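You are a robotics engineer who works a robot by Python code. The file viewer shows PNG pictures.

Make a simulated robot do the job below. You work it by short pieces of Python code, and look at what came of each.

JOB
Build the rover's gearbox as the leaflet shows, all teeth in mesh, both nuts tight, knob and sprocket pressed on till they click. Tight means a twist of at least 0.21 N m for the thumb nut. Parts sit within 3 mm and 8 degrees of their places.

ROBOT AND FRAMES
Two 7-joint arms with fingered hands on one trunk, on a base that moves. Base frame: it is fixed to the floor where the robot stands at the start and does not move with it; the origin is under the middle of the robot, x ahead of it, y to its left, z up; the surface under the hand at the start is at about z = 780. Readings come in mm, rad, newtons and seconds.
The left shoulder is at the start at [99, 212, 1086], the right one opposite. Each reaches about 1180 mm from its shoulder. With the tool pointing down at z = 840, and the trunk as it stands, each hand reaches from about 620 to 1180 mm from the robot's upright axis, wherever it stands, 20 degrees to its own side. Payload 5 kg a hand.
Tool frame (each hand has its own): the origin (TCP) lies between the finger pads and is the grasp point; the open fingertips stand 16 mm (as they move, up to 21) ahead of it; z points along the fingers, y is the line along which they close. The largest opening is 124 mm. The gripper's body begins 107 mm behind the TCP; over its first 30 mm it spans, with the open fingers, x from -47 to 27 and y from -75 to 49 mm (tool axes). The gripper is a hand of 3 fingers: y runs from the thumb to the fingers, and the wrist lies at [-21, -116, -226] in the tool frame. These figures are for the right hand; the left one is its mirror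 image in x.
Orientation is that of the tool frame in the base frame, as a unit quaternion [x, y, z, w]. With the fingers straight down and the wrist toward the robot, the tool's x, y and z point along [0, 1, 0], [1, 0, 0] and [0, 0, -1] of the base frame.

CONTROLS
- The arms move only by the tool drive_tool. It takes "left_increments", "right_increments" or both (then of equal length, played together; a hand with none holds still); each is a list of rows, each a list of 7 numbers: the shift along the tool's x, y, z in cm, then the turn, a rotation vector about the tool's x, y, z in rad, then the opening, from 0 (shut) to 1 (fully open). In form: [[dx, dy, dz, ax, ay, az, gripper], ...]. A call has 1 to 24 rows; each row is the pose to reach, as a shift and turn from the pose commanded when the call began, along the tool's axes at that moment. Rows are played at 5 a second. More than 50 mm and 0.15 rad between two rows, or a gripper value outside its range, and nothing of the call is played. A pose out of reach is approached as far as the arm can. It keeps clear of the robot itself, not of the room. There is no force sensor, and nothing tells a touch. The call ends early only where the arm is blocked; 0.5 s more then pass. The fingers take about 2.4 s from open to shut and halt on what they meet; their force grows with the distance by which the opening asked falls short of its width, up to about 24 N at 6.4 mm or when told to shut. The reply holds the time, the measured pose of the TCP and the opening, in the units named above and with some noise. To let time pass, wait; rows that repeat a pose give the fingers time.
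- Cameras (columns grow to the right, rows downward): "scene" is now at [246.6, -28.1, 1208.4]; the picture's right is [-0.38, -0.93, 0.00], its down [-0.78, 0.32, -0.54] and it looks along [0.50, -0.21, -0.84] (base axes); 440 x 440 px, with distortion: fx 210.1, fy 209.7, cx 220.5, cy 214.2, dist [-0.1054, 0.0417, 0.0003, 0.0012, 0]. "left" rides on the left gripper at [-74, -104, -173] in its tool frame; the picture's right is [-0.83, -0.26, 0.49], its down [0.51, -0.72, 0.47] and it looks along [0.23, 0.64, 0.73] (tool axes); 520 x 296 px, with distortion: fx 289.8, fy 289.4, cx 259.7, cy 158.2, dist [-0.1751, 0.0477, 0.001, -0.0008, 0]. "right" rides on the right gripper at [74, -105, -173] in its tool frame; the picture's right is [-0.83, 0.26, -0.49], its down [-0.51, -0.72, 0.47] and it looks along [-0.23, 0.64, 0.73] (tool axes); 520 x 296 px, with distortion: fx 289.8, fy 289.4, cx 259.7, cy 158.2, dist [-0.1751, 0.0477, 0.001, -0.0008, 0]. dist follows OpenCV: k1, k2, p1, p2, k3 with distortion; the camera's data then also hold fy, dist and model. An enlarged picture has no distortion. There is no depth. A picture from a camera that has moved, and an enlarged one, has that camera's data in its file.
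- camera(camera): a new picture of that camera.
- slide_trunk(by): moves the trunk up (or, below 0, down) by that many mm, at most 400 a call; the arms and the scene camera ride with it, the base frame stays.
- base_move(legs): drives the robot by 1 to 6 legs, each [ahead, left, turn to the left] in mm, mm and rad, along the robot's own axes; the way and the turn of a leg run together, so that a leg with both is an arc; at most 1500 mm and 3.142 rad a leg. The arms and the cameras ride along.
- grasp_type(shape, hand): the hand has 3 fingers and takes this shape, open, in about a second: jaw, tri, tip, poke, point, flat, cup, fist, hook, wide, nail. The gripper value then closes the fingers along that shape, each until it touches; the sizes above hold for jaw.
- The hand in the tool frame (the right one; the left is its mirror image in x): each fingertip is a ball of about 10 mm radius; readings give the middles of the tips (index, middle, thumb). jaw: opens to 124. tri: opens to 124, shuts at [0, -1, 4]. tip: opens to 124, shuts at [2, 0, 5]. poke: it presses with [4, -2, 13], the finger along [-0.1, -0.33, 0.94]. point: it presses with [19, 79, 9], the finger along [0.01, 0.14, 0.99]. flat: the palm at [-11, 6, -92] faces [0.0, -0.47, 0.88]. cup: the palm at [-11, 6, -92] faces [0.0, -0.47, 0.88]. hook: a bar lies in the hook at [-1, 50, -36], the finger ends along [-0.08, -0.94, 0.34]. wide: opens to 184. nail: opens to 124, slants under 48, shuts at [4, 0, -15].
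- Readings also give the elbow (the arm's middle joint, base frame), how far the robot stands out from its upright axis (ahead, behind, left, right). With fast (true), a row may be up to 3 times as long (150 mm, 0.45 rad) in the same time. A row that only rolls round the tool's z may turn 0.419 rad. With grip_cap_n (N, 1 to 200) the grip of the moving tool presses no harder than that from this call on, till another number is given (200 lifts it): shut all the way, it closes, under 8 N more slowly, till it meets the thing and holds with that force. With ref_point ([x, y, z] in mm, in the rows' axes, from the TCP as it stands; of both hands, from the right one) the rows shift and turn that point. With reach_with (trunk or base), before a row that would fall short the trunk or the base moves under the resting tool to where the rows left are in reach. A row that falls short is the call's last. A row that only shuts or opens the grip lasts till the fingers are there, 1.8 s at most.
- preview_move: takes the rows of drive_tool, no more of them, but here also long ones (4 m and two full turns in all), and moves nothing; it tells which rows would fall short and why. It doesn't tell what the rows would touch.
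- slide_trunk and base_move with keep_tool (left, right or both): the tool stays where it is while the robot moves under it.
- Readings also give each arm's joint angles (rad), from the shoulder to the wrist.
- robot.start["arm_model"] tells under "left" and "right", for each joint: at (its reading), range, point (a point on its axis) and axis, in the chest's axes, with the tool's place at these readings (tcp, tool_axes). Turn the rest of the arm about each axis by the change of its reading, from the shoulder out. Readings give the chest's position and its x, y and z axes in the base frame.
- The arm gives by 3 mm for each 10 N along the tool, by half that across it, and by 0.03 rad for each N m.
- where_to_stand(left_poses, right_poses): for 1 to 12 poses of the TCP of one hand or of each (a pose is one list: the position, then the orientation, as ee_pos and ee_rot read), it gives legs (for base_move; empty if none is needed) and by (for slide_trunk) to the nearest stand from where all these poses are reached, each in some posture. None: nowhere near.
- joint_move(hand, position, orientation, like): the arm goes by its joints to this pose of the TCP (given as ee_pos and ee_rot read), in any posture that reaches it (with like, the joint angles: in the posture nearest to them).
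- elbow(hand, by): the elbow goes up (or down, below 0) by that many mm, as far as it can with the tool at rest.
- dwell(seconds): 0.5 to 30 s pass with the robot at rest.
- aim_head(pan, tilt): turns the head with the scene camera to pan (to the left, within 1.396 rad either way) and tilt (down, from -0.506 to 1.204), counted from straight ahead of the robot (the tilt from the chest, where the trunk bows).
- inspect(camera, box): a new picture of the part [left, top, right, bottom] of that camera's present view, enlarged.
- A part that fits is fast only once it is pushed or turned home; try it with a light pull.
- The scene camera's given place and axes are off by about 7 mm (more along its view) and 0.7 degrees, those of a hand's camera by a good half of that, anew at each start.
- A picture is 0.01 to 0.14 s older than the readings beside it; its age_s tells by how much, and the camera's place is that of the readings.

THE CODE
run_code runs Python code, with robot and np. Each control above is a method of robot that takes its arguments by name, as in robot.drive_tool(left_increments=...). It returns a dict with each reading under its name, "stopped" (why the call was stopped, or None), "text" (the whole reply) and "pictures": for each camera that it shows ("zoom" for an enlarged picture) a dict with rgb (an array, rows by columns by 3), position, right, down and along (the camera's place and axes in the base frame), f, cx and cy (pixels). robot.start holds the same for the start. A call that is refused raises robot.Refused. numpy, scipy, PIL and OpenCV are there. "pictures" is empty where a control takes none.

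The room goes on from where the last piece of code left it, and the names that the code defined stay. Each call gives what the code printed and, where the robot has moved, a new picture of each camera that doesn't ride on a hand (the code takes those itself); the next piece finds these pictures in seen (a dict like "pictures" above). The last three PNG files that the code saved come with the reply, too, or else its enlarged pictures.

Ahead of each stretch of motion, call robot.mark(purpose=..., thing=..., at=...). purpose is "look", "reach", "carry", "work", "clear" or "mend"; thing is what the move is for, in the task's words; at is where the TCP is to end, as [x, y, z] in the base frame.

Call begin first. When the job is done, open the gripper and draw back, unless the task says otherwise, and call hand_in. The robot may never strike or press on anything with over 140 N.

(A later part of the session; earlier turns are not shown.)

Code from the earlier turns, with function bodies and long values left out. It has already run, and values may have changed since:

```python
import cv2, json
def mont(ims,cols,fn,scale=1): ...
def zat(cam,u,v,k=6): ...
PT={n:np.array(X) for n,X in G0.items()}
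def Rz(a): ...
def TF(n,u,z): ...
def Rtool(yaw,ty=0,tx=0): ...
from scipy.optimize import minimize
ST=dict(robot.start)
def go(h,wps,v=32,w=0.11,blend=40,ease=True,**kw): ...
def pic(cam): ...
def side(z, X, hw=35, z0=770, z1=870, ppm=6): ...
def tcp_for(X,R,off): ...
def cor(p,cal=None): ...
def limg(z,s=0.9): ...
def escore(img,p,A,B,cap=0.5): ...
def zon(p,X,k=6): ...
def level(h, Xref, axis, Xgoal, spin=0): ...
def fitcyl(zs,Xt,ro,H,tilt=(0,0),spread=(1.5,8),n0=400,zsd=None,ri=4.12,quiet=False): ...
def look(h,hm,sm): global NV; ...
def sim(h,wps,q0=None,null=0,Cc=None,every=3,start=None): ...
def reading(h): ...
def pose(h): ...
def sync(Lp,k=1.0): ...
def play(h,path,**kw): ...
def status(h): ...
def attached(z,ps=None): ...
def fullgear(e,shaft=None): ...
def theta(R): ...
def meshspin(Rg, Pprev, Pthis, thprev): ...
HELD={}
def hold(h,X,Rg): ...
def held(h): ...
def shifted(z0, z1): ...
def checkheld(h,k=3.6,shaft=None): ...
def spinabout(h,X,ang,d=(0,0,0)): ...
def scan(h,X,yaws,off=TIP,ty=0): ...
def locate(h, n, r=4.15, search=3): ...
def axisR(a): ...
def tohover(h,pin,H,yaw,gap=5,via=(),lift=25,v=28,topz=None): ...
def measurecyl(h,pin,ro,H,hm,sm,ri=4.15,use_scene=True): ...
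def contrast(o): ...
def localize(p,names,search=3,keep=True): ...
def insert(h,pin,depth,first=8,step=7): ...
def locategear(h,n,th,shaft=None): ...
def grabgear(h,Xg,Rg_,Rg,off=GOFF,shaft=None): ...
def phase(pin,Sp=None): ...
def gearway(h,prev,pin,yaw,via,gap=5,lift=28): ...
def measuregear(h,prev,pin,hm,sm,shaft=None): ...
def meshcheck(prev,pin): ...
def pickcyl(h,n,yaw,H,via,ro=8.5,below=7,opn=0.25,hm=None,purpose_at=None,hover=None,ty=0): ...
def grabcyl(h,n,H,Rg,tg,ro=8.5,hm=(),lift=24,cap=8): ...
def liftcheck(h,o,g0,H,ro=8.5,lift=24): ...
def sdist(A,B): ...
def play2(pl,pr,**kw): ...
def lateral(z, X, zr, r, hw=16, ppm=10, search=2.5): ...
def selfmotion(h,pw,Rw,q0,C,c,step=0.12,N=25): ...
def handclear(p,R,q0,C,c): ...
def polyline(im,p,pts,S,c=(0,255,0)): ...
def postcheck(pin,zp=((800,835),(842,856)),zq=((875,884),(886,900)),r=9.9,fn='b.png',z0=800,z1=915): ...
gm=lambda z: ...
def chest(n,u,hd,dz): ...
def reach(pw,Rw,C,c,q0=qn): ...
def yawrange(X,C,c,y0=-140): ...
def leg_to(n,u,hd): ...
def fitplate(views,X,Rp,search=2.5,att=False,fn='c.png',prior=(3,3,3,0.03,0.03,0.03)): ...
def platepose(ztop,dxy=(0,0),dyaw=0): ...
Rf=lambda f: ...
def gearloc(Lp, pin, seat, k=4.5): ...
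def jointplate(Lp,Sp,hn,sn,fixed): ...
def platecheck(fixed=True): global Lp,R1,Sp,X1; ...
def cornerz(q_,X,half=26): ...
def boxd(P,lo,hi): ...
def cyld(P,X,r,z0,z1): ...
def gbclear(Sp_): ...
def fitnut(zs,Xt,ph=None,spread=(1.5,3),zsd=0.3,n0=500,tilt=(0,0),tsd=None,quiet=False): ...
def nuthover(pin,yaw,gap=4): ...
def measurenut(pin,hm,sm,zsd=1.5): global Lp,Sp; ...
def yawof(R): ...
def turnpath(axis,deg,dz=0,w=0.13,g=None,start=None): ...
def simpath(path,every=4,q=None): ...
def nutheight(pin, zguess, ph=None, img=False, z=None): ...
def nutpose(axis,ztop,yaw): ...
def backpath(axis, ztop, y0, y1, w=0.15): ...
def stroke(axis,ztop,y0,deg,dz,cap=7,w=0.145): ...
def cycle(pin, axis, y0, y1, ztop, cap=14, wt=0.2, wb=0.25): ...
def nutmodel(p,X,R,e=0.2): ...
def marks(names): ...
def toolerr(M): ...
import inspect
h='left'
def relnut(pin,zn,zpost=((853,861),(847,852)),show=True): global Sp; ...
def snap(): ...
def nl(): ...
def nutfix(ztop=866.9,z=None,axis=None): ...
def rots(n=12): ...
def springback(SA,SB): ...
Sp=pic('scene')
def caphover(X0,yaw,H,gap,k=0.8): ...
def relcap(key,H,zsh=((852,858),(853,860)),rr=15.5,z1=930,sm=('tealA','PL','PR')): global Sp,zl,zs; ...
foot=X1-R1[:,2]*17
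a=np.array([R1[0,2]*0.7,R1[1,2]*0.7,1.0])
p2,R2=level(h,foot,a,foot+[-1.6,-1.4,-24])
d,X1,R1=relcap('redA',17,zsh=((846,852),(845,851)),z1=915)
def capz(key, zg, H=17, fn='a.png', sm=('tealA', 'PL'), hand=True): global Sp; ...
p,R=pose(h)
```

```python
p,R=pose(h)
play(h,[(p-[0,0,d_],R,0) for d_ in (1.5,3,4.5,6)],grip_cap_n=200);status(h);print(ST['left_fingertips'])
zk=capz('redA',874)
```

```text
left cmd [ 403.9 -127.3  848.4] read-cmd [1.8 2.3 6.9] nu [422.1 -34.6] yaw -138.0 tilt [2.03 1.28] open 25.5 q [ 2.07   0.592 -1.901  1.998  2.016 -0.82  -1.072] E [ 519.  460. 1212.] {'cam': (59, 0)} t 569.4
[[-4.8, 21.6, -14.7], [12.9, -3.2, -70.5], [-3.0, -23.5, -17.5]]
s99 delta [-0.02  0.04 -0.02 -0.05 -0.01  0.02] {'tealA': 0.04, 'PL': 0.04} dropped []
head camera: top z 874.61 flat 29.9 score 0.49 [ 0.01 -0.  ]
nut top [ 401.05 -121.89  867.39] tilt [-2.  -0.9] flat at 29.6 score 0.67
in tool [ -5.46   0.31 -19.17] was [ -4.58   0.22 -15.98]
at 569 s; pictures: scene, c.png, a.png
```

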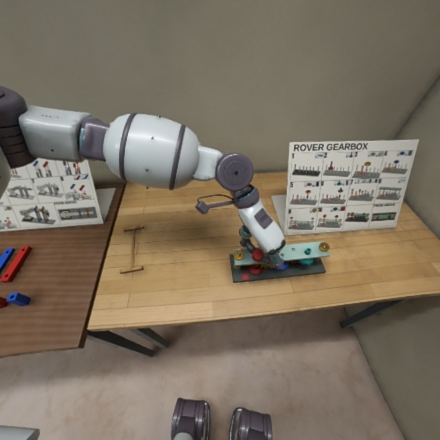

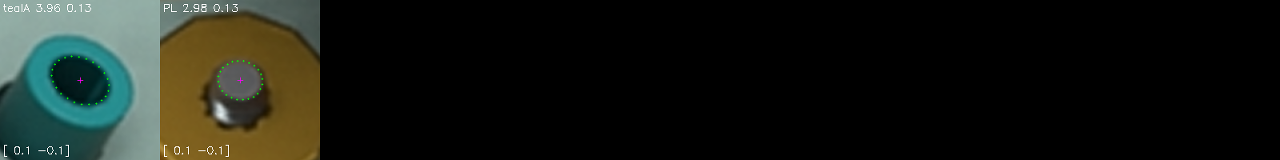

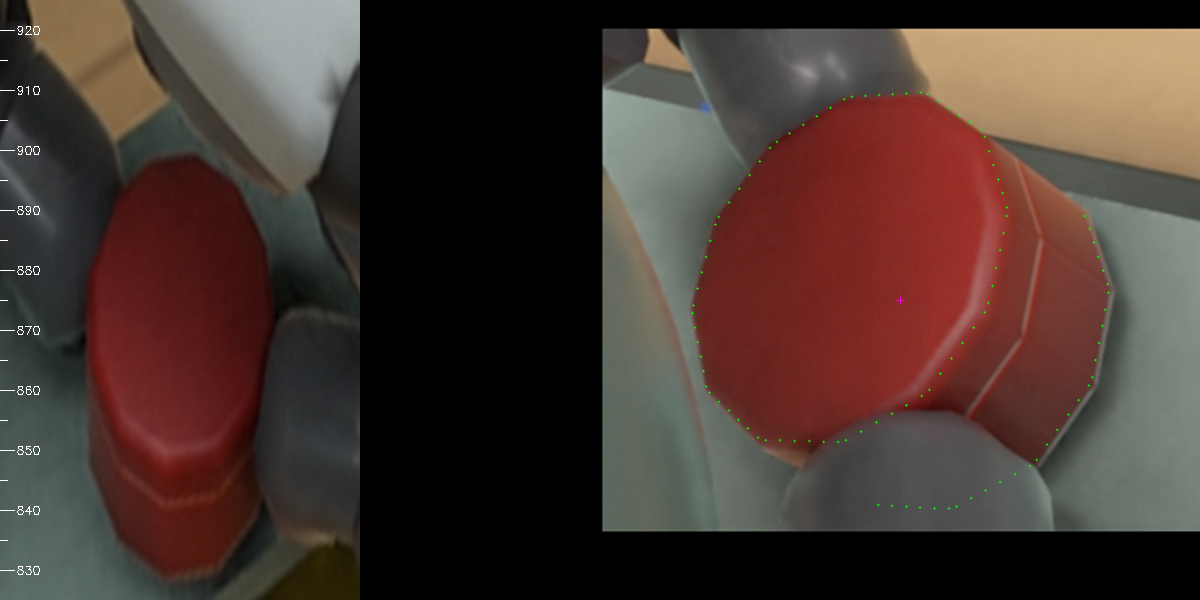

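```python
p,R=pose(h)
play(h,[(p-[0,0,d_],R,0) for d_ in (1.5,3,4.5)],grip_cap_n=200);status(h)
zk=capz('redA',874,hand=False)
G0=zat('scene',256,262,6)['rgb'];pz=reading(h)[0][2]
p,R=pose(h);zn=pz+1.6
go(h,[(np.r_[p[:2],zn+3.5],R)],v=3)
zk=capz('redA',875)
G1=zat('scene',256,262,6)['rgb']
mont([G0,G1],2,'b.png',1.8)
```

```text
left cmd [ 403.9 -127.3  843.9] read-cmd [-0.2  1.4  7.6] nu [422.1 -34.6] yaw -138.0 tilt [2.03 1.28] open 26.1 q [ 2.059  0.592 -1.899  1.995  2.016 -0.819 -1.077] E [ 519.  460. 1208.] {'cam': (59, 0)} t 570.2
s100 delta [ 0.03  0.03  0.02 -0.03  0.01 -0.04] {'tealA': 0.08, 'PL': 0.11} dropped []
head camera: top z 874.57 flat 24.8 score 0.47 [0. 0.]
left cmd [ 403.9 -127.3  856.6] read-cmd [0.2 1.  0. ] nu [422.1 -34.6] yaw -138.0 tilt [2.03 1.28] open 24.2 q [ 2.063  0.592 -1.901  1.997  2.016 -0.819 -1.073] E [ 519.  459. 1214.] {'cam': (57, 0)} t 571.9
s101 delta [-0.01  0.03 -0.01 -0.04 -0.    0.01] {'tealA': 0.02, 'PL': 0.02} dropped []
head camera: top z 876.71 flat 25.7 score 0.48 [ 0.   -0.01]
nut top [ 401.37 -121.36  877.05] tilt [-0.3 -0.4] flat at 29.2 score 0.669
in tool [ -5.72  -0.19 -20.67] was [ -4.58   0.22 -15.98]
at 572 s; pictures: scene, c.png, a.png, b.png
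```

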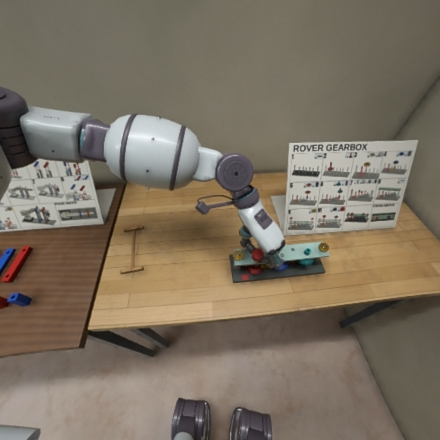

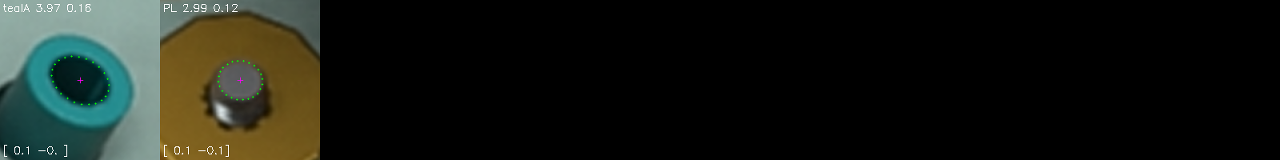

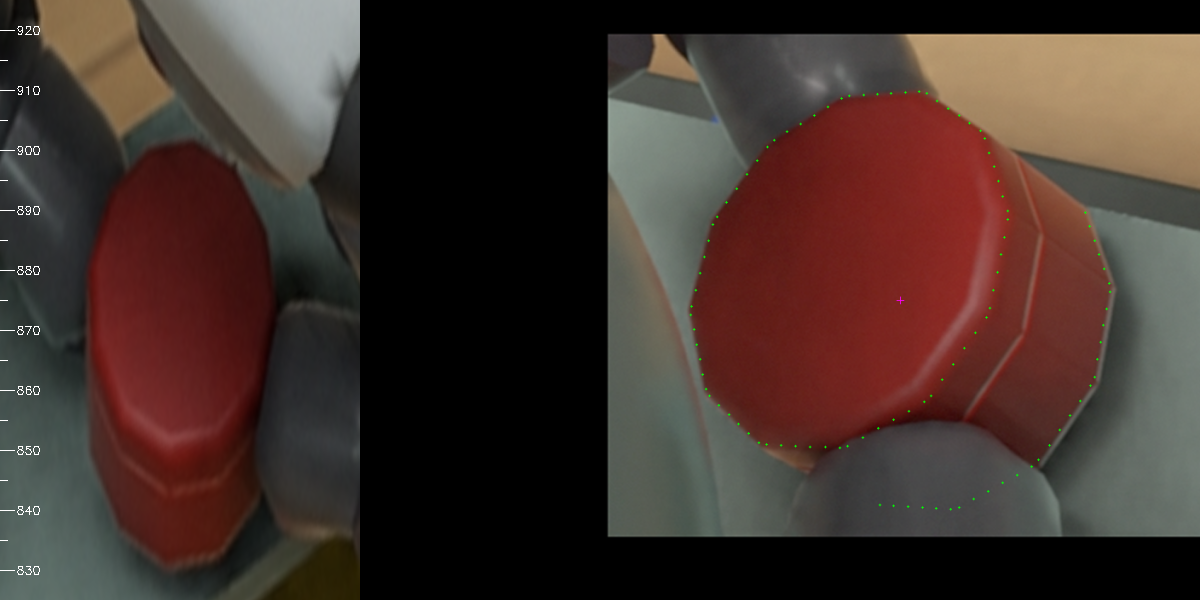

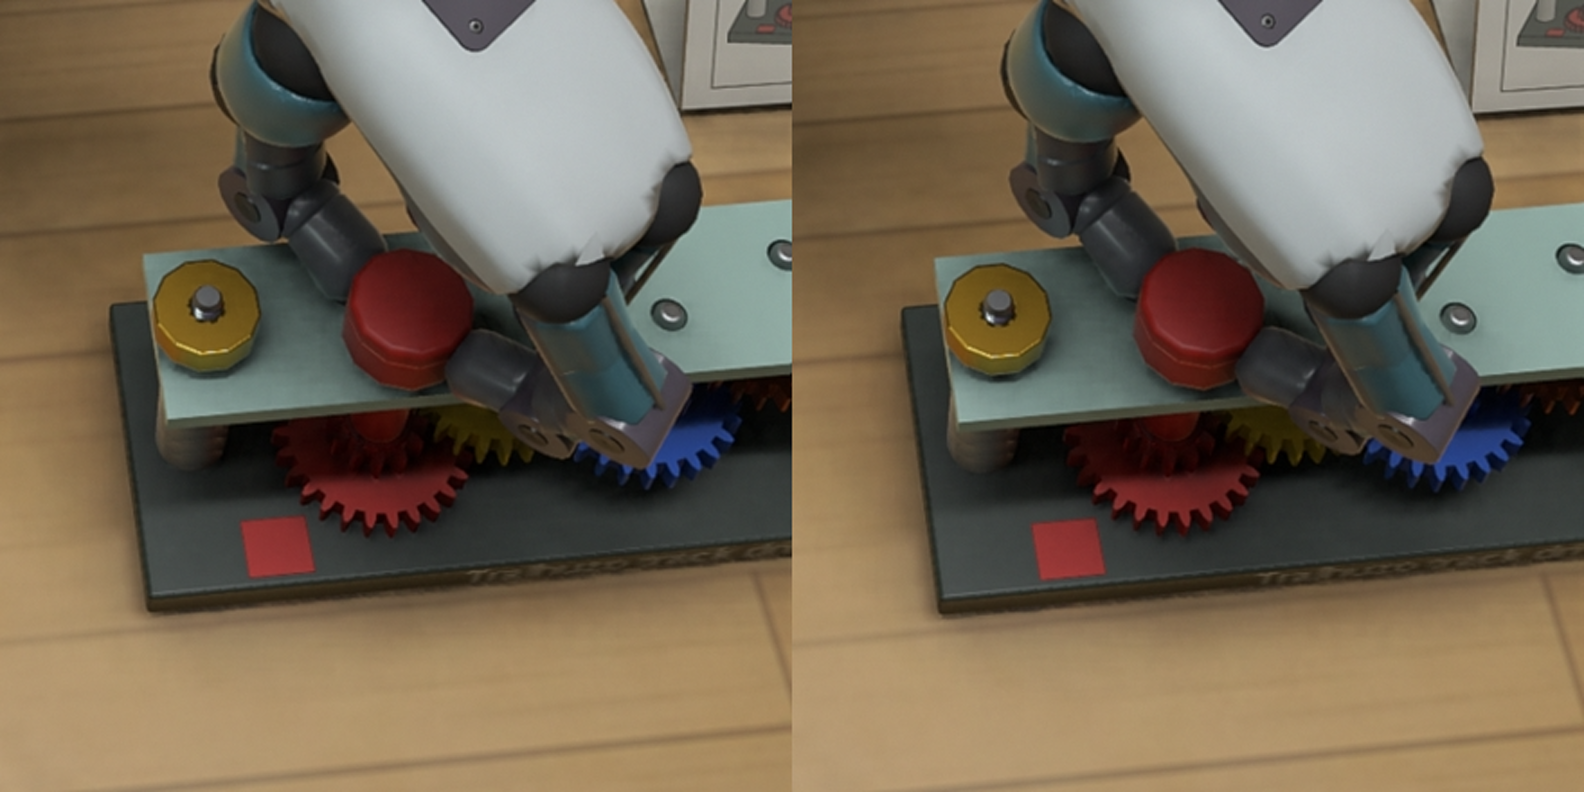

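```python
p,R=pose(h)
play(h,[(p+[0,0,d_],R,0) for d_ in (1.2,2.5)]);status(h)
zk=capz('redA',877)
G2=zat('scene',256,262,6)['rgb']
def shift(A,B,box):
    x0,y0,x1,y1=box;a=cv2.GaussianBlur(A.astype(np.float32),(0,0),0.8);b=cv2.GaussianBlur(B.astype(np.float32),(0,0),0.8)
    r=cv2.matchTemplate(b[y0-10:y1+10,x0-10:x1+10],a[y0:y1,x0:x1],cv2.TM_CCOEFF_NORMED);r=cv2.resize(r,None,fx=10,fy=10,interpolation=cv2.INTER_CUBIC);j,i=np.unravel_index(r.argmax(),r.shape);return np.array([(i+.5)/10-10.5,(j+.5)/10-10.5]).round(1)
for G in(G1,G2): print({k:shift(G0,G,b).tolist() for k,b in dict(square=(125,280,182,328),nut=(80,140,150,212),gear=(160,262,258,302),knob=(190,140,245,218),yellow=(250,238,285,262),blue=(345,258,400,278)).items()})
mont([G0,G2],2,'b.png',1.8)
```

```text
left cmd [ 403.9 -127.3  859.1] read-cmd [-0.2  0.9 -0.8] nu [422.1 -34.6] yaw -138.0 tilt [2.03 1.28] open 23.7 q [ 2.065  0.593 -1.899  1.998  2.016 -0.82  -1.07 ] E [ 520.  459. 1215.] {'cam': (56, 0)} t 572.4
s102 delta [ 0.01  0.05  0.   -0.05  0.    0.02] {'tealA': 0.03, 'PL': 0.02} dropped []
head camera: top z 877.90 flat 0.6 score 0.49 [-0.  0.]
nut top [ 401.33 -121.49  879.27] tilt [ 0.1 -1.2] flat at 28.6 score 0.675
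in tool [ -5.63  -0.1  -20.39] was [ -4.58   0.22 -15.98]
{'square': [-0.6, 1.3], 'nut': [-0.6, 2.2], 'gear': [-0.1, -0.4], 'knob': [-0.7, -0.4], 'yellow': [-0.2, -0.2], 'blue': [-1.6, 1.3]}
{'square': [-0.6, 1.6], 'nut': [-0.4, 2.3], 'gear': [0.6, -1.3], 'knob': [-0.8, -1.7], 'yellow': [0.7, -1.4], 'blue': [-1.2, 1.4]}
at 572 s; pictures: scene, c.png, a.png, b.png
```

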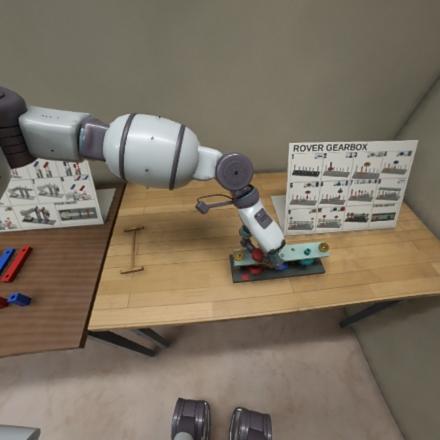

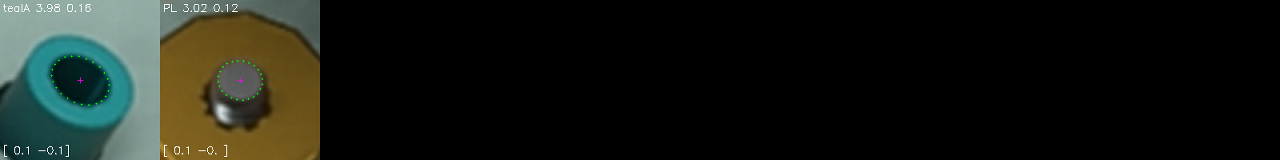

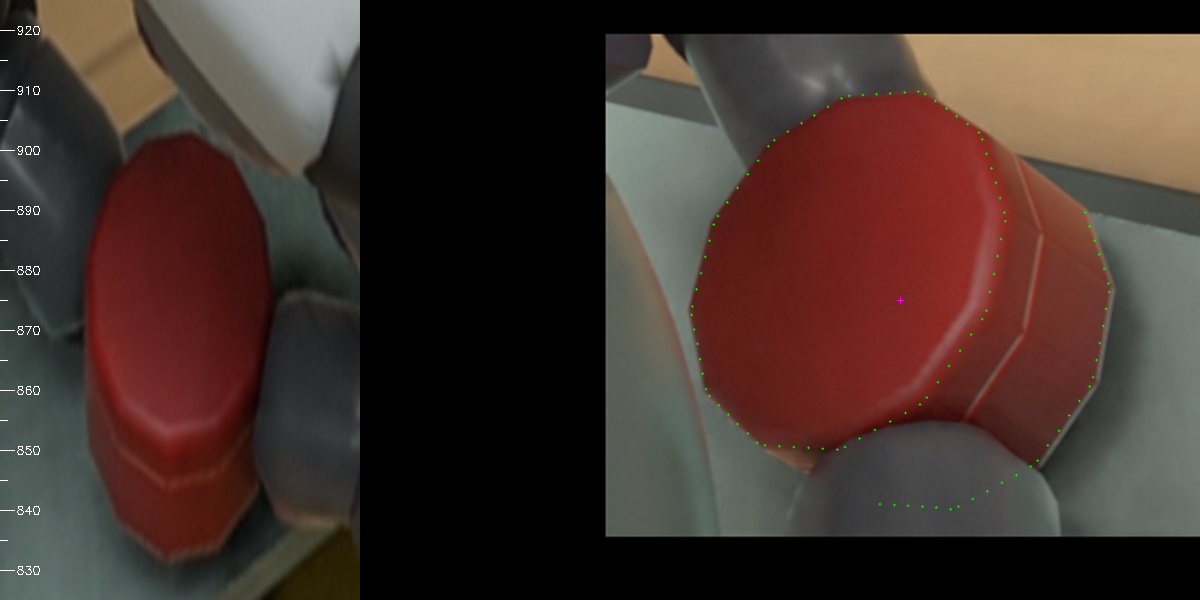

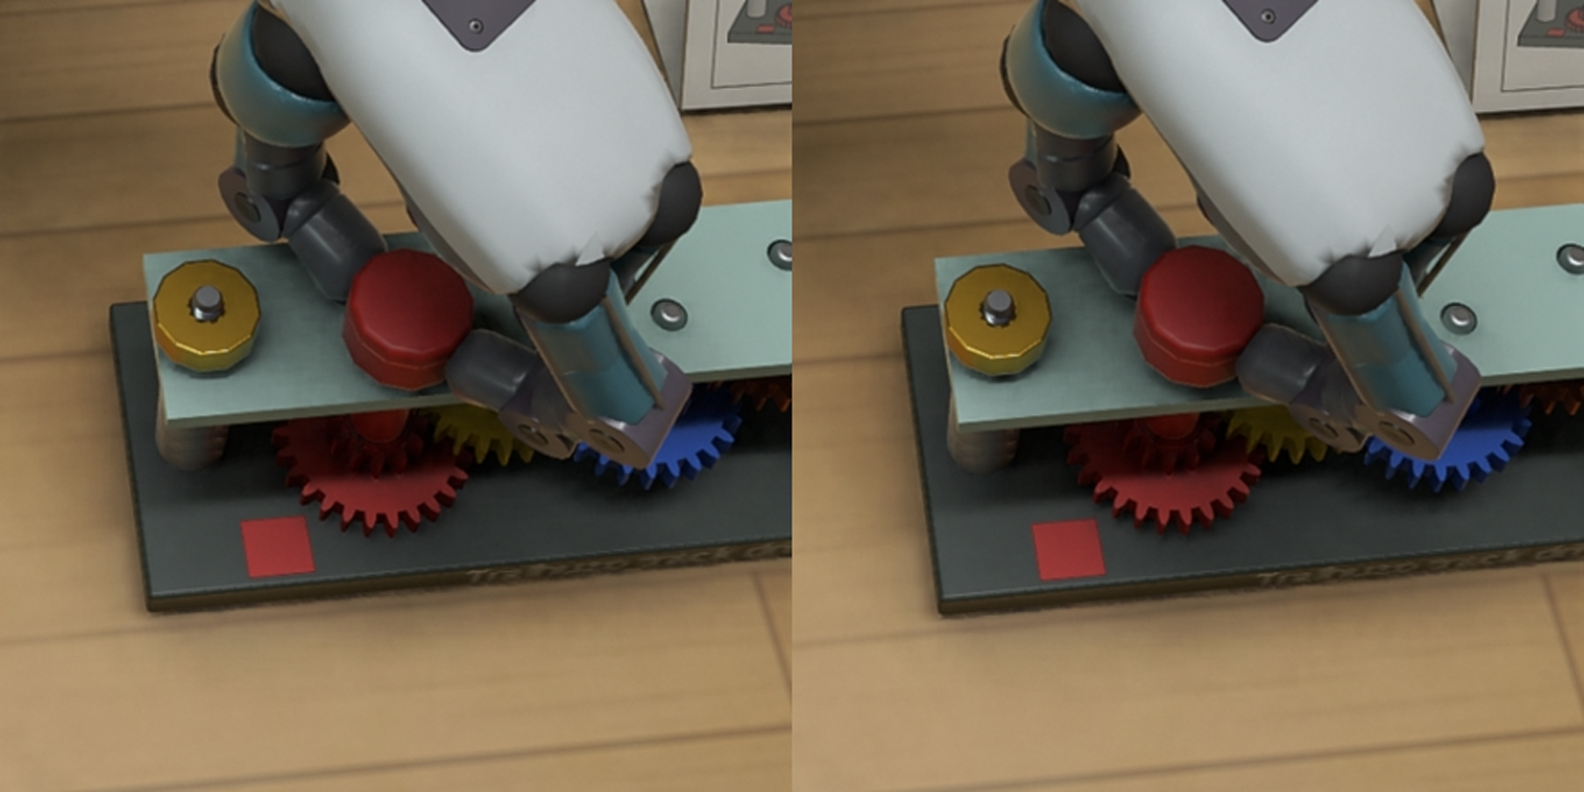

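```python
p,R=pose(h)
go(h,[(np.r_[p[:2],853.6],R)],v=2.2)
p,R=pose(h)
robot.mark(purpose='clear',thing='knob',at=(p+[0,0,45]).tolist())
play(h,[(p,R,0.34)])
zk=capz('redA',875,hand=False)
G3=zat('scene',256,262,6)['rgb']
print({k:shift(G0,G3,b).tolist() for k,b in dict(square=(125,280,182,328),nut=(80,140,150,212),gear=(160,262,258,302),knob=(190,140,245,218),yellow=(250,238,285,262),blue=(345,258,400,278)).items()})
mont([G0,G3],2,'b.png',1.8)
Sp=pic('scene');zs=zon(Sp,PT['sprk']-[0,0,8],6)
im=side(zs,PT['sprk'],hw=30,z0=745,z1=815,ppm=10);mont([im],1,'a.png')
```

```text
left cmd [ 403.9 -127.3  853.6] read-cmd [0.4 0.1 1.5] nu [422.1 -34.6] yaw -138.0 tilt [2.03 1.28] open 23.6 q [ 2.058  0.593 -1.899  1.997  2.012 -0.82  -1.073] E [ 519.  459. 1212.] {'cam': (57, 0)} t 573.6
s103 delta [ 0.    0.05  0.01 -0.05 -0.01 -0.03] {'tealA': 0.06, 'PL': 0.08} dropped []
head camera: top z 875.05 flat 25.2 score 0.45 [0.01 0.04]
{'square': [-0.3, 1.6], 'nut': [-0.3, 2.2], 'gear': [0.2, 1.6], 'knob': [-2.6, 1.2], 'yellow': [-0.7, 1.3], 'blue': [-0.8, 2.4]}
at 575 s; pictures: scene, c.png, b.png, a.png
```

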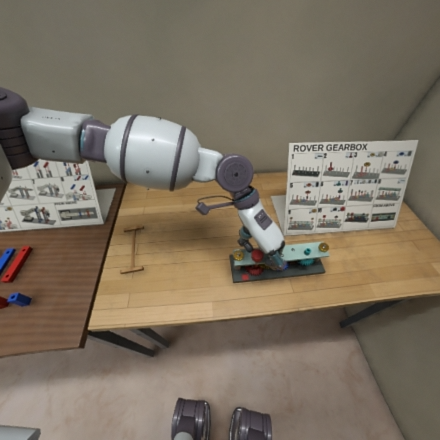

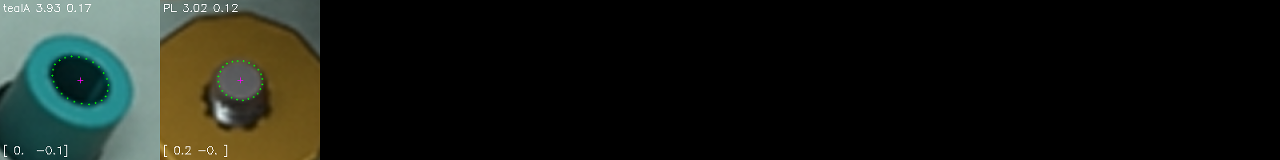

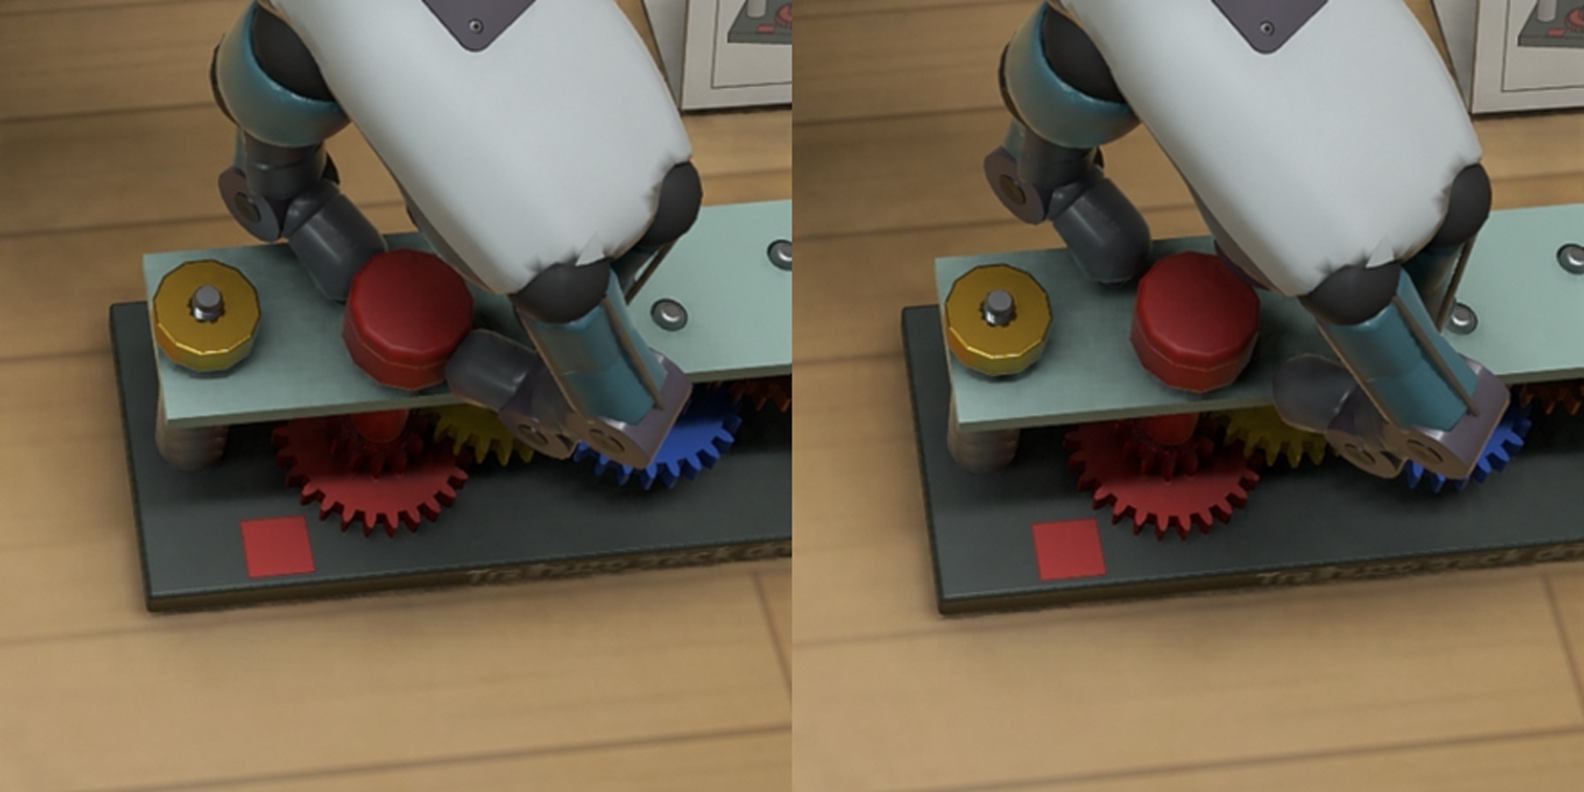

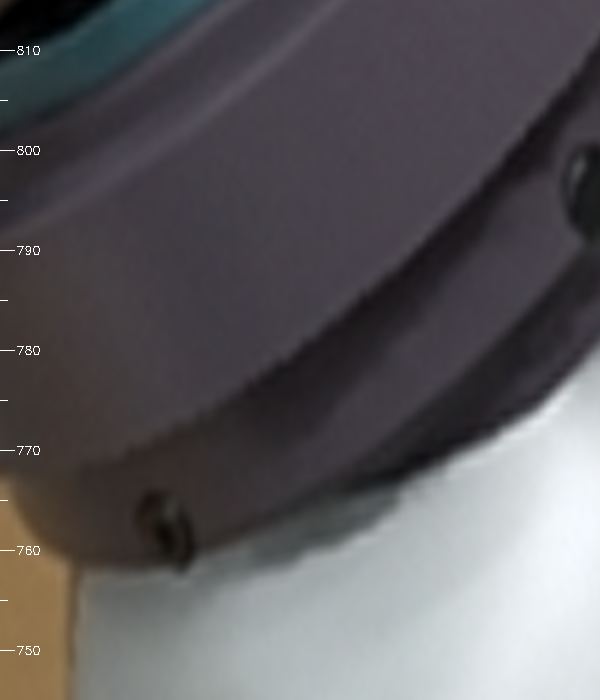

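```python
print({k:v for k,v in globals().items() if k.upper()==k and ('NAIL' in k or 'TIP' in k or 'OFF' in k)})
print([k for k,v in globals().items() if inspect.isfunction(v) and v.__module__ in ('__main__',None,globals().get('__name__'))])
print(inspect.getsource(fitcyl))
p,R=pose(h);Rg=Rtool(-110);tg=tcp_for(PT['sprk'],Rg,[-3.8,-0.7,-9])
wps=[(TF(520,-25,915),Rtool(-128)),(tg+[-14,4,62],Rtool(-112)),(tg+[0,0,30],Rg,0.27)]
q=sim(h,wps,every=3,start=(p+[0,0,45],R))
```

```text
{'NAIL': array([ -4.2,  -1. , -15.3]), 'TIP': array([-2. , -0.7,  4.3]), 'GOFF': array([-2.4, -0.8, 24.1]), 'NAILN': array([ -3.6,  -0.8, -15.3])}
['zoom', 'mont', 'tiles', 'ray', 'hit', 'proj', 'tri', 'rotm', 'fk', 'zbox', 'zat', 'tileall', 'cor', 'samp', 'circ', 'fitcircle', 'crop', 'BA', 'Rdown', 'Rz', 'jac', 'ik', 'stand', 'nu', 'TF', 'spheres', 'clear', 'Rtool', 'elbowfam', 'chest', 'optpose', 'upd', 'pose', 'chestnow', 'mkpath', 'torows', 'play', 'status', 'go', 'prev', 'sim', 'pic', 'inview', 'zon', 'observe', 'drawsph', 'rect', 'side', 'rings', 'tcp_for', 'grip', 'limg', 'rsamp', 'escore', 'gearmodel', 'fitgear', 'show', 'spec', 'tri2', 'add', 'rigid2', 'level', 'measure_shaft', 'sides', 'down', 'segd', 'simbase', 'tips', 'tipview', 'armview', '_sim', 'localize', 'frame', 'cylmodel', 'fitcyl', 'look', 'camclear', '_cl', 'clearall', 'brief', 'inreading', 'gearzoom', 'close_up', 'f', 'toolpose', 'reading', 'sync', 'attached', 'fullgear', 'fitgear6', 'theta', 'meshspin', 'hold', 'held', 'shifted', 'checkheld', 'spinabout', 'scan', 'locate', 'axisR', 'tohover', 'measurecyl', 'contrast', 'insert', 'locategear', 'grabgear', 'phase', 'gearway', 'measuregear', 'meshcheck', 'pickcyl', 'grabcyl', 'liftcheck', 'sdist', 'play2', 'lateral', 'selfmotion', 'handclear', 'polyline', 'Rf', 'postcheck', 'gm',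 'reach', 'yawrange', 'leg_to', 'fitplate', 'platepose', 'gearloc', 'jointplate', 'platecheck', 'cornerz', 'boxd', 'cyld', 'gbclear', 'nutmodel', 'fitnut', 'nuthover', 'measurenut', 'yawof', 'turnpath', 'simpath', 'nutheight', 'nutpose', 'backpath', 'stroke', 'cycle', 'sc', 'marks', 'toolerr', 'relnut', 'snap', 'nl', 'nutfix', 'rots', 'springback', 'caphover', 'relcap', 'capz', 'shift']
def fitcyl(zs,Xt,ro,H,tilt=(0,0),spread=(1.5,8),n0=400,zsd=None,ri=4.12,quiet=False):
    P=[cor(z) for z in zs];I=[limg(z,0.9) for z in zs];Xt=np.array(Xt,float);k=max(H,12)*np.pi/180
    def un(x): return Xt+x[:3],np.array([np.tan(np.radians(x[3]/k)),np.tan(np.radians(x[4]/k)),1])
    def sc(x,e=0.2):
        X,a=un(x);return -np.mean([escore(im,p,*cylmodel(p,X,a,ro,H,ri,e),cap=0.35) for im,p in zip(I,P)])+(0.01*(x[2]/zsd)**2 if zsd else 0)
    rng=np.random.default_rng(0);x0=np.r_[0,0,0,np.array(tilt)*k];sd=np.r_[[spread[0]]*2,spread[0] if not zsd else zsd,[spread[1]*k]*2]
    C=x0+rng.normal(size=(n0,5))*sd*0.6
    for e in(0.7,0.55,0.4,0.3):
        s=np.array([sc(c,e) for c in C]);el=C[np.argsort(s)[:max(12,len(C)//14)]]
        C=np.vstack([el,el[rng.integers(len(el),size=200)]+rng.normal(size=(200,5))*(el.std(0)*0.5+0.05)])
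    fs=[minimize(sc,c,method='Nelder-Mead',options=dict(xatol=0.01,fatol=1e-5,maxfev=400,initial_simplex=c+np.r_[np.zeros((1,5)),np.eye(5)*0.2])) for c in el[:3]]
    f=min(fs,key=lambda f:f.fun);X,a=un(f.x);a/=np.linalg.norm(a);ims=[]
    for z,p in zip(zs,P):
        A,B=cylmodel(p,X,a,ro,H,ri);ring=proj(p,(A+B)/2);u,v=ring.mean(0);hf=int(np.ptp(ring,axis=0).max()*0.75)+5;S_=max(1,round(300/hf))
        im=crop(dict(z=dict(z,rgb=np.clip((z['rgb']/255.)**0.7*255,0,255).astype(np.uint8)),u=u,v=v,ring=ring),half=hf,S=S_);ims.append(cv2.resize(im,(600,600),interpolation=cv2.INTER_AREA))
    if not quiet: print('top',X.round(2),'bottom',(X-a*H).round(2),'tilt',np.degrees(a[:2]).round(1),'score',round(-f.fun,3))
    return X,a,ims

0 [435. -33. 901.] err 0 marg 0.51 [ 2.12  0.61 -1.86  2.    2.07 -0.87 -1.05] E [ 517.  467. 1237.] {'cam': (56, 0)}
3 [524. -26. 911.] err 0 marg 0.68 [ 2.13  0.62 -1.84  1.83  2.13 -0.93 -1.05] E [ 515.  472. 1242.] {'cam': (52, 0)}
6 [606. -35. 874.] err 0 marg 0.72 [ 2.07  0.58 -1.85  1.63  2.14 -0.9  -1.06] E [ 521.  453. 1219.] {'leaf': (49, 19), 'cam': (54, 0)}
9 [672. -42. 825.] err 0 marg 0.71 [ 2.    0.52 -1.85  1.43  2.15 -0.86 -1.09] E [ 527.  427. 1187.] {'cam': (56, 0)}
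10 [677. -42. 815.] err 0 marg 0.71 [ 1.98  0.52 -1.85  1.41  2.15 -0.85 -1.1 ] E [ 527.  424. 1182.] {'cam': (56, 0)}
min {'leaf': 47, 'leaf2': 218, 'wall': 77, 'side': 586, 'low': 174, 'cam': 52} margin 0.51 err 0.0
at 575 s; pictures: none, as the robot has not moved
```

```python
p,R=pose(h)
go(h,[(p+[0,0,42],R)],v=16)
robot.mark(purpose='reach',thing='sprocket',at=tg.tolist())
wps=[(TF(520,-22,915),Rtool(-130)),(tg+[-14,4,62],Rtool(-116)),(tg+[0,0,30],Rtool(-115),0.26)]
go(h,wps,v=32,w=0.11,blend=30)
La=attached(pic(h));_,Sp=look(h,[],['tealA','PL'])
zl=attached(zon(La,PT['sprk']-[0,0,8],4));zs=zon(Sp,PT['sprk']-[0,0,8],6)
def gam(im,g=0.5): return np.clip((im/255.)**g*255,0,255).astype(np.uint8)
mont([gam(zl['rgb'])],1,'a.png',2.4)
mont([gam(side(z,PT['sprk'],hw=30,z0=740,z1=820,ppm=10)) for z in(zs,zl)],2,'b.png')
```

```text
left cmd [ 403.9 -127.3  895.6] read-cmd [0.3 1.4 0. ] nu [422.1 -34.6] yaw -138.0 tilt [2.03 1.28] open 42.8 q [ 2.114  0.607 -1.864  2.026  2.049 -0.859 -1.042] E [ 518.  466. 1233.] {'cam': (55, 0)} t 576.6
left cmd [ 650.8 -191.1  815.3] read-cmd [0.4 2.5 0.2] nu [677.  -42.1] yaw -115.0 tilt [0. 0.] open 36.4 q [ 1.963  0.506 -1.817  1.379  2.166 -0.925 -1.185] E [ 526.  420. 1174.] {'cam': (51, 0)} t 579.3
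s104 delta [-0.01  0.04  0.01 -0.04 -0.02  0.04] {'tealA': 0.06, 'PL': 0.04} dropped []
at 579 s; pictures: scene, c.png, a.png, b.png
```

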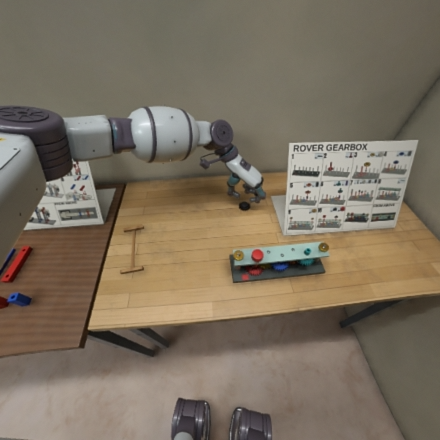

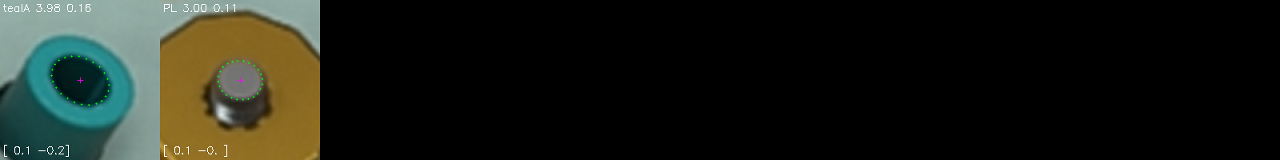

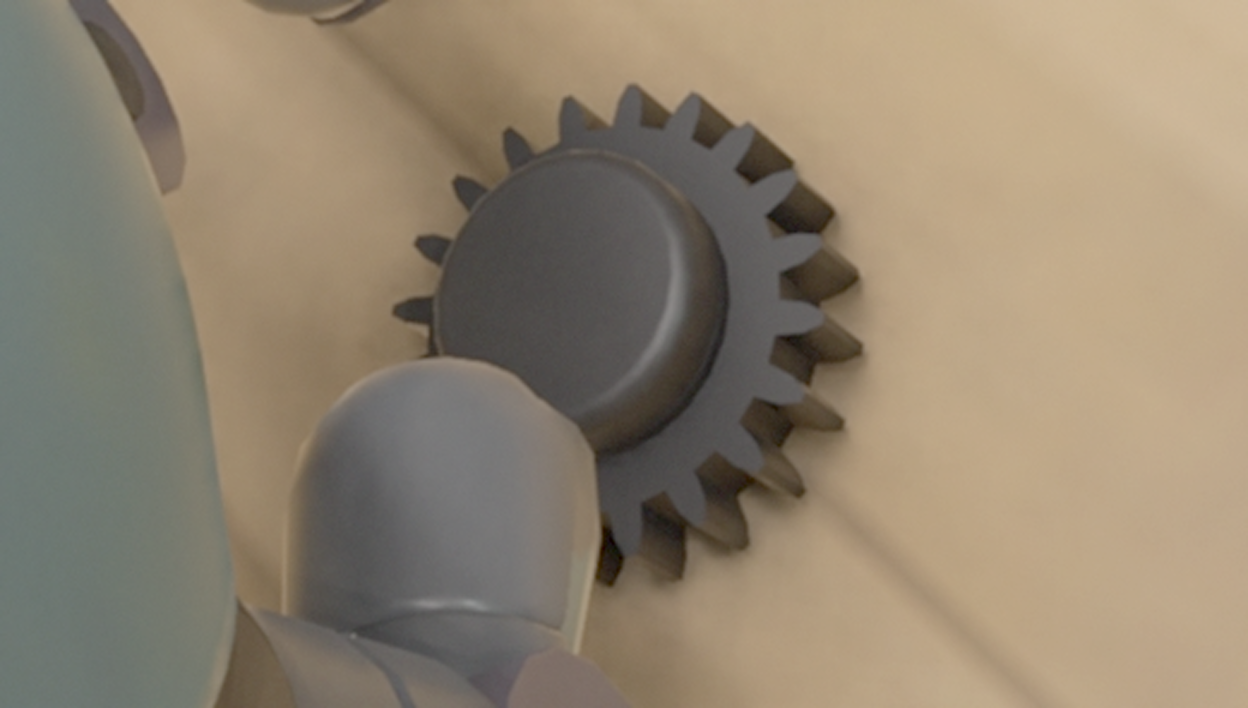

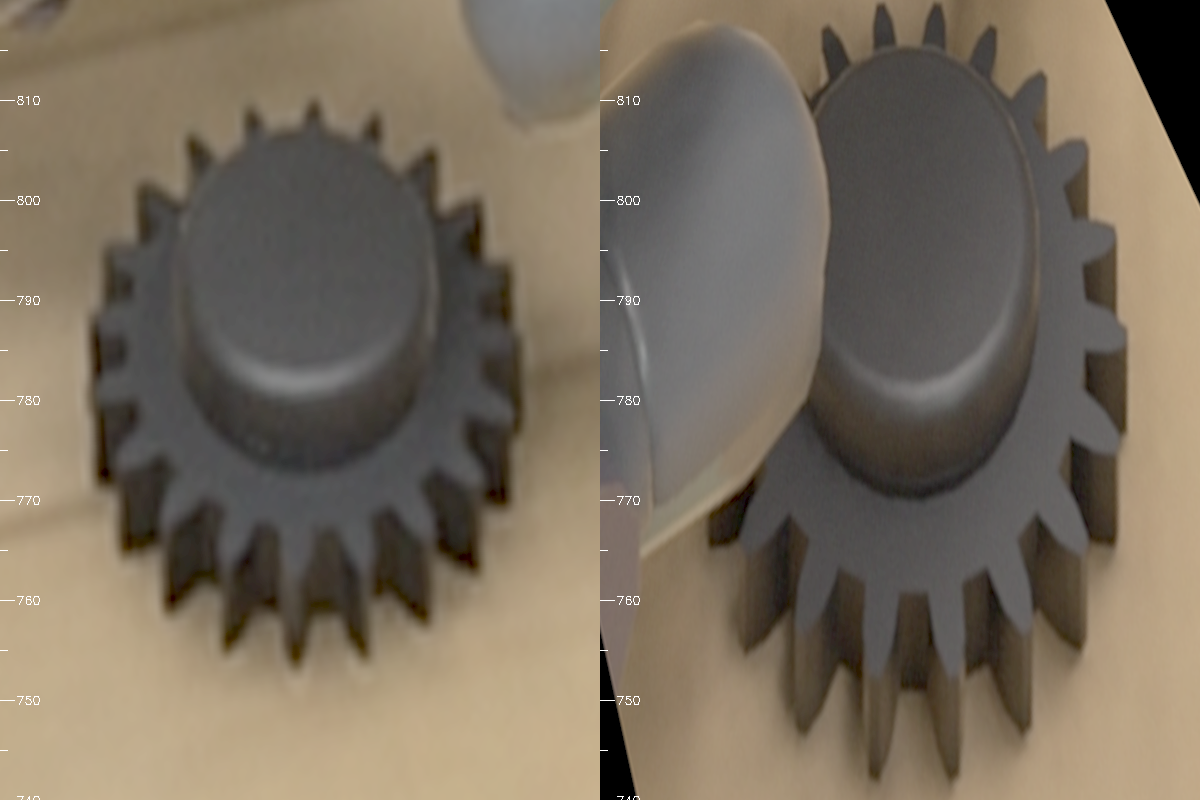

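```python
SP=dict(N=20,rt=21.7,rr=17.4,rh=12.7,hh=8.0,t=9.0)
def sprmodel(p,X,R,e=0.2):
    # X: centre of the hub's top
    A=[];B=[];N=SP['N'];cam=R.T@(p['position']-X);az=np.arctan2(cam[1],cam[0]);zd=-SP['hh']
    rs=np.array([0.25,0.5,0.72,0.9])*(SP['rt']-SP['rr'])+SP['rr'];hw=np.array([1.62,1.45,1.1,0.72])
    for k in range(N):
        a=k*2*np.pi/N;n=np.array([np.cos(a),np.sin(a),0]);t=np.array([-n[1],n[0],0])
        for s in(1,-1):
            P=rs[:,None]*n+s*hw[:,None]*t+[0,0,zd];A.append(P-s*t*e);B.append(P+s*t*e)
        a2=a+np.pi/N;n2=np.array([np.cos(a2),np.sin(a2),0])
        if np.cos(a2-az)>-0.5: A.append([n2*(SP['rr']-e)+[0,0,zd]]);B.append([n2*(SP['rr']+e)+[0,0,zd]])
        if np.cos(a-az)>0.3:
            A.append([n*(SP['rt']-e)+[0,0,zd-SP['t']]]*2);B.append([n*(SP['rt']+e)+[0,0,zd-SP['t']]]*2)
    for a in az+np.linspace(-1.3,1.3,30):
        n=np.array([np.cos(a),np.sin(a),0]);A.append([n*(SP['rh']-e)+[0,0,zd]]);B.append([n*(SP['rh']+e)+[0,0,zd]])
        A.append([-n*(SP['rh']-0.4-e)+[0,0,-0.9]]);B.append([-n*(SP['rh']-0.4+e)+[0,0,-0.9]])
    return np.vstack(A)@R.T+X,np.vstack(B)@R.T+X
_nutmodel=nutmodel
nutmodel=sprmodel
def gam(im,g=0.5): return np.clip((im/255.)**g*255,0,255).astype(np.uint8)
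ims=[]
for z in(zl,zs):
    X1,R1,im=fitnut([z],np.r_[PT['sprk'][:2],794.1],spread=(4,0.3),zsd=0.1,tsd=0.3,n0=700);ims+=im
    if z is zl: XA,RA=X1,R1
mont(ims,2,'a.png',1.3)
P=cor(zl);I=limg(zl,0.9)
for key,vals in(('hh',np.arange(7,9.6,0.5)),('t',np.arange(7.5,10.1,0.5)),('rh',np.arange(12.2,13.3,0.2)),('rt',np.arange(21.2,22.3,0.2))):
    v0=SP[key];out=[]
    for v in vals: SP[key]=v;out.append(round(escore(I,P,*sprmodel(P,XA,RA),cap=0.35),3))
    SP[key]=v0;print(key,vals.round(1),out)
```

```text
nut top [ 646.61 -191.83  794.12] tilt [-0.  0.] flat at 23.9 score 0.618
nut top [ 648.5  -189.31  794.1 ] tilt [-0. -0.] flat at 24.0 score 0.384
hh [7.  7.5 8.  8.5 9.  9.5] [np.float32(0.391), np.float32(0.527), np.float32(0.619), np.float32(0.582), np.float32(0.45), np.float32(0.332)]
t [ 7.5  8.   8.5  9.   9.5 10. ] [np.float32(0.589), np.float32(0.593), np.float32(0.611), np.float32(0.619), np.float32(0.619), np.float32(0.611)]
rh [12.2 12.4 12.6 12.8 13.  13.2] [np.float32(0.553), np.float32(0.543), np.float32(0.597), np.float32(0.63), np.float32(0.619), np.float32(0.604)]
rt [21.2 21.4 21.6 21.8 22.  22.2] [np.float32(0.566), np.float32(0.597), np.float32(0.616), np.float32(0.618), np.float32(0.611), np.float32(0.589)]
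at 579 s; pictures: a.png
```

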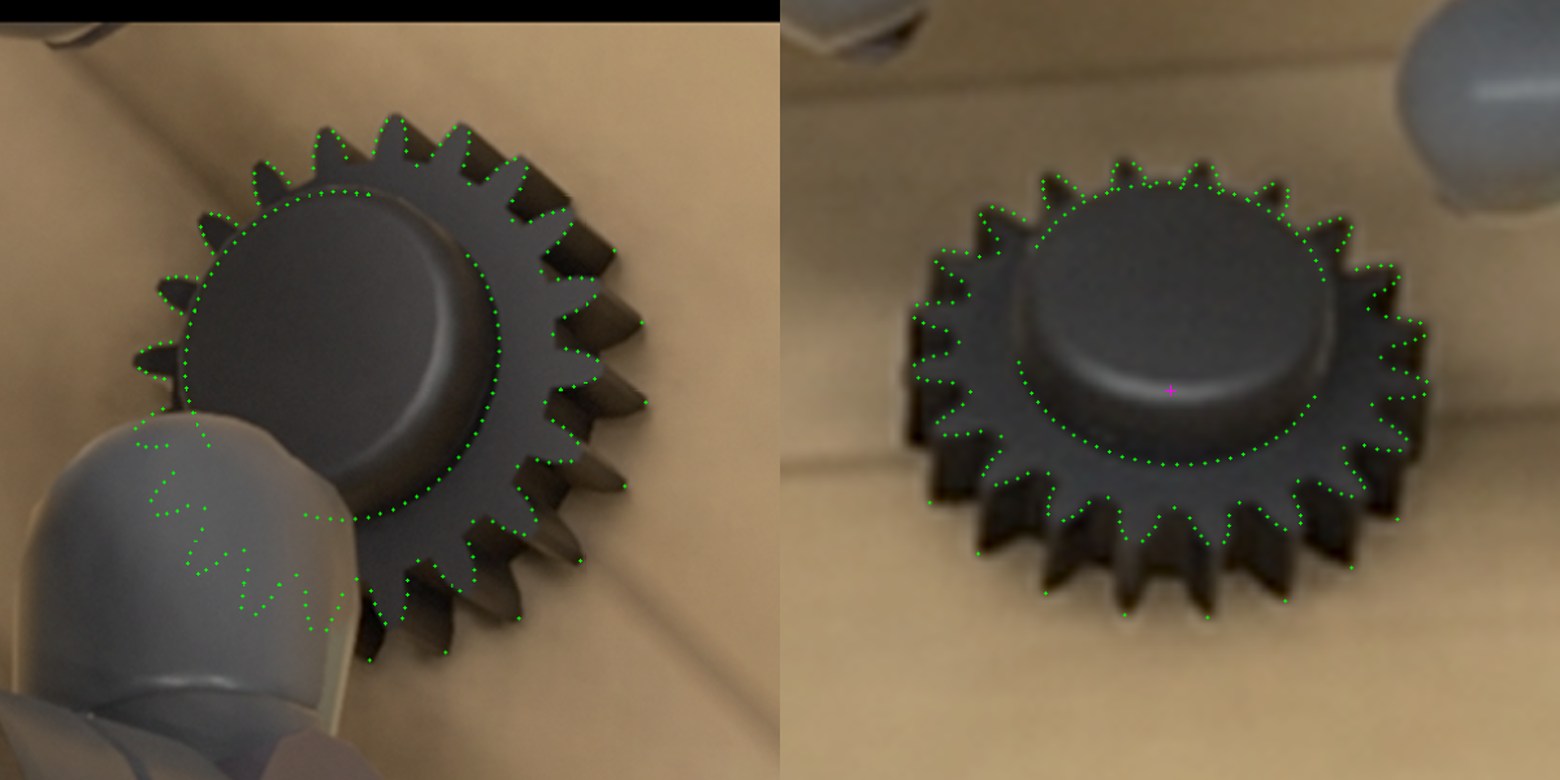

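```python
SP.update(rh=12.85,hh=8.1);PT['sprk']=np.array([648.5,-189.3,794.1])
Rg=Rtool(-115);t2=tcp_for(np.r_[XA[:2]+[-0.3,0.3],794.1],Rg,[-3.9,-0.6,-8.5])
go(h,[(t2+[0,0,16],Rg),(t2,)],v=8,blend=8)
g0=attached(zat(h,272,214,4))
X2,R2,ims=fitnut([g0],XA,ph=23.9,spread=(1.5,0.3),zsd=0.1,tsd=0.3)
p,R=pose(h);off=R.T@(X2-p);print('sprocket in tool',off,ST['left_fingertips'])
_,Sp=look(h,[],[]);zs=zon(Sp,PT['sprk']-[0,0,2],6)
mont([gam(g0['rgb'])],1,'a.png',2.0);mont([gam(zs['rgb'][110:330,110:330])],1,'b.png',4)
```

```text
left cmd [ 649.  -194.4  785.6] read-cmd [ 1.   2.3 -0.3] nu [676.  -45.8] yaw -115.0 tilt [0. 0.] open 31.9 q [ 1.927  0.485 -1.824  1.347  2.159 -0.902 -1.21 ] E [ 526.  410. 1157.] {'cam': (52, 0)} t 581.0
nut top [ 646.41 -191.19  794.14] tilt [-0.   0.1] flat at 24.0 score 0.601
sprocket in tool [-4.0210257  -0.93065732 -8.53558634] [[-4.2, 26.4, -14.0], [12.7, -3.8, -56.0], [-1.5, -27.5, -16.1]]
at 581 s; pictures: scene, a.png, b.png
```

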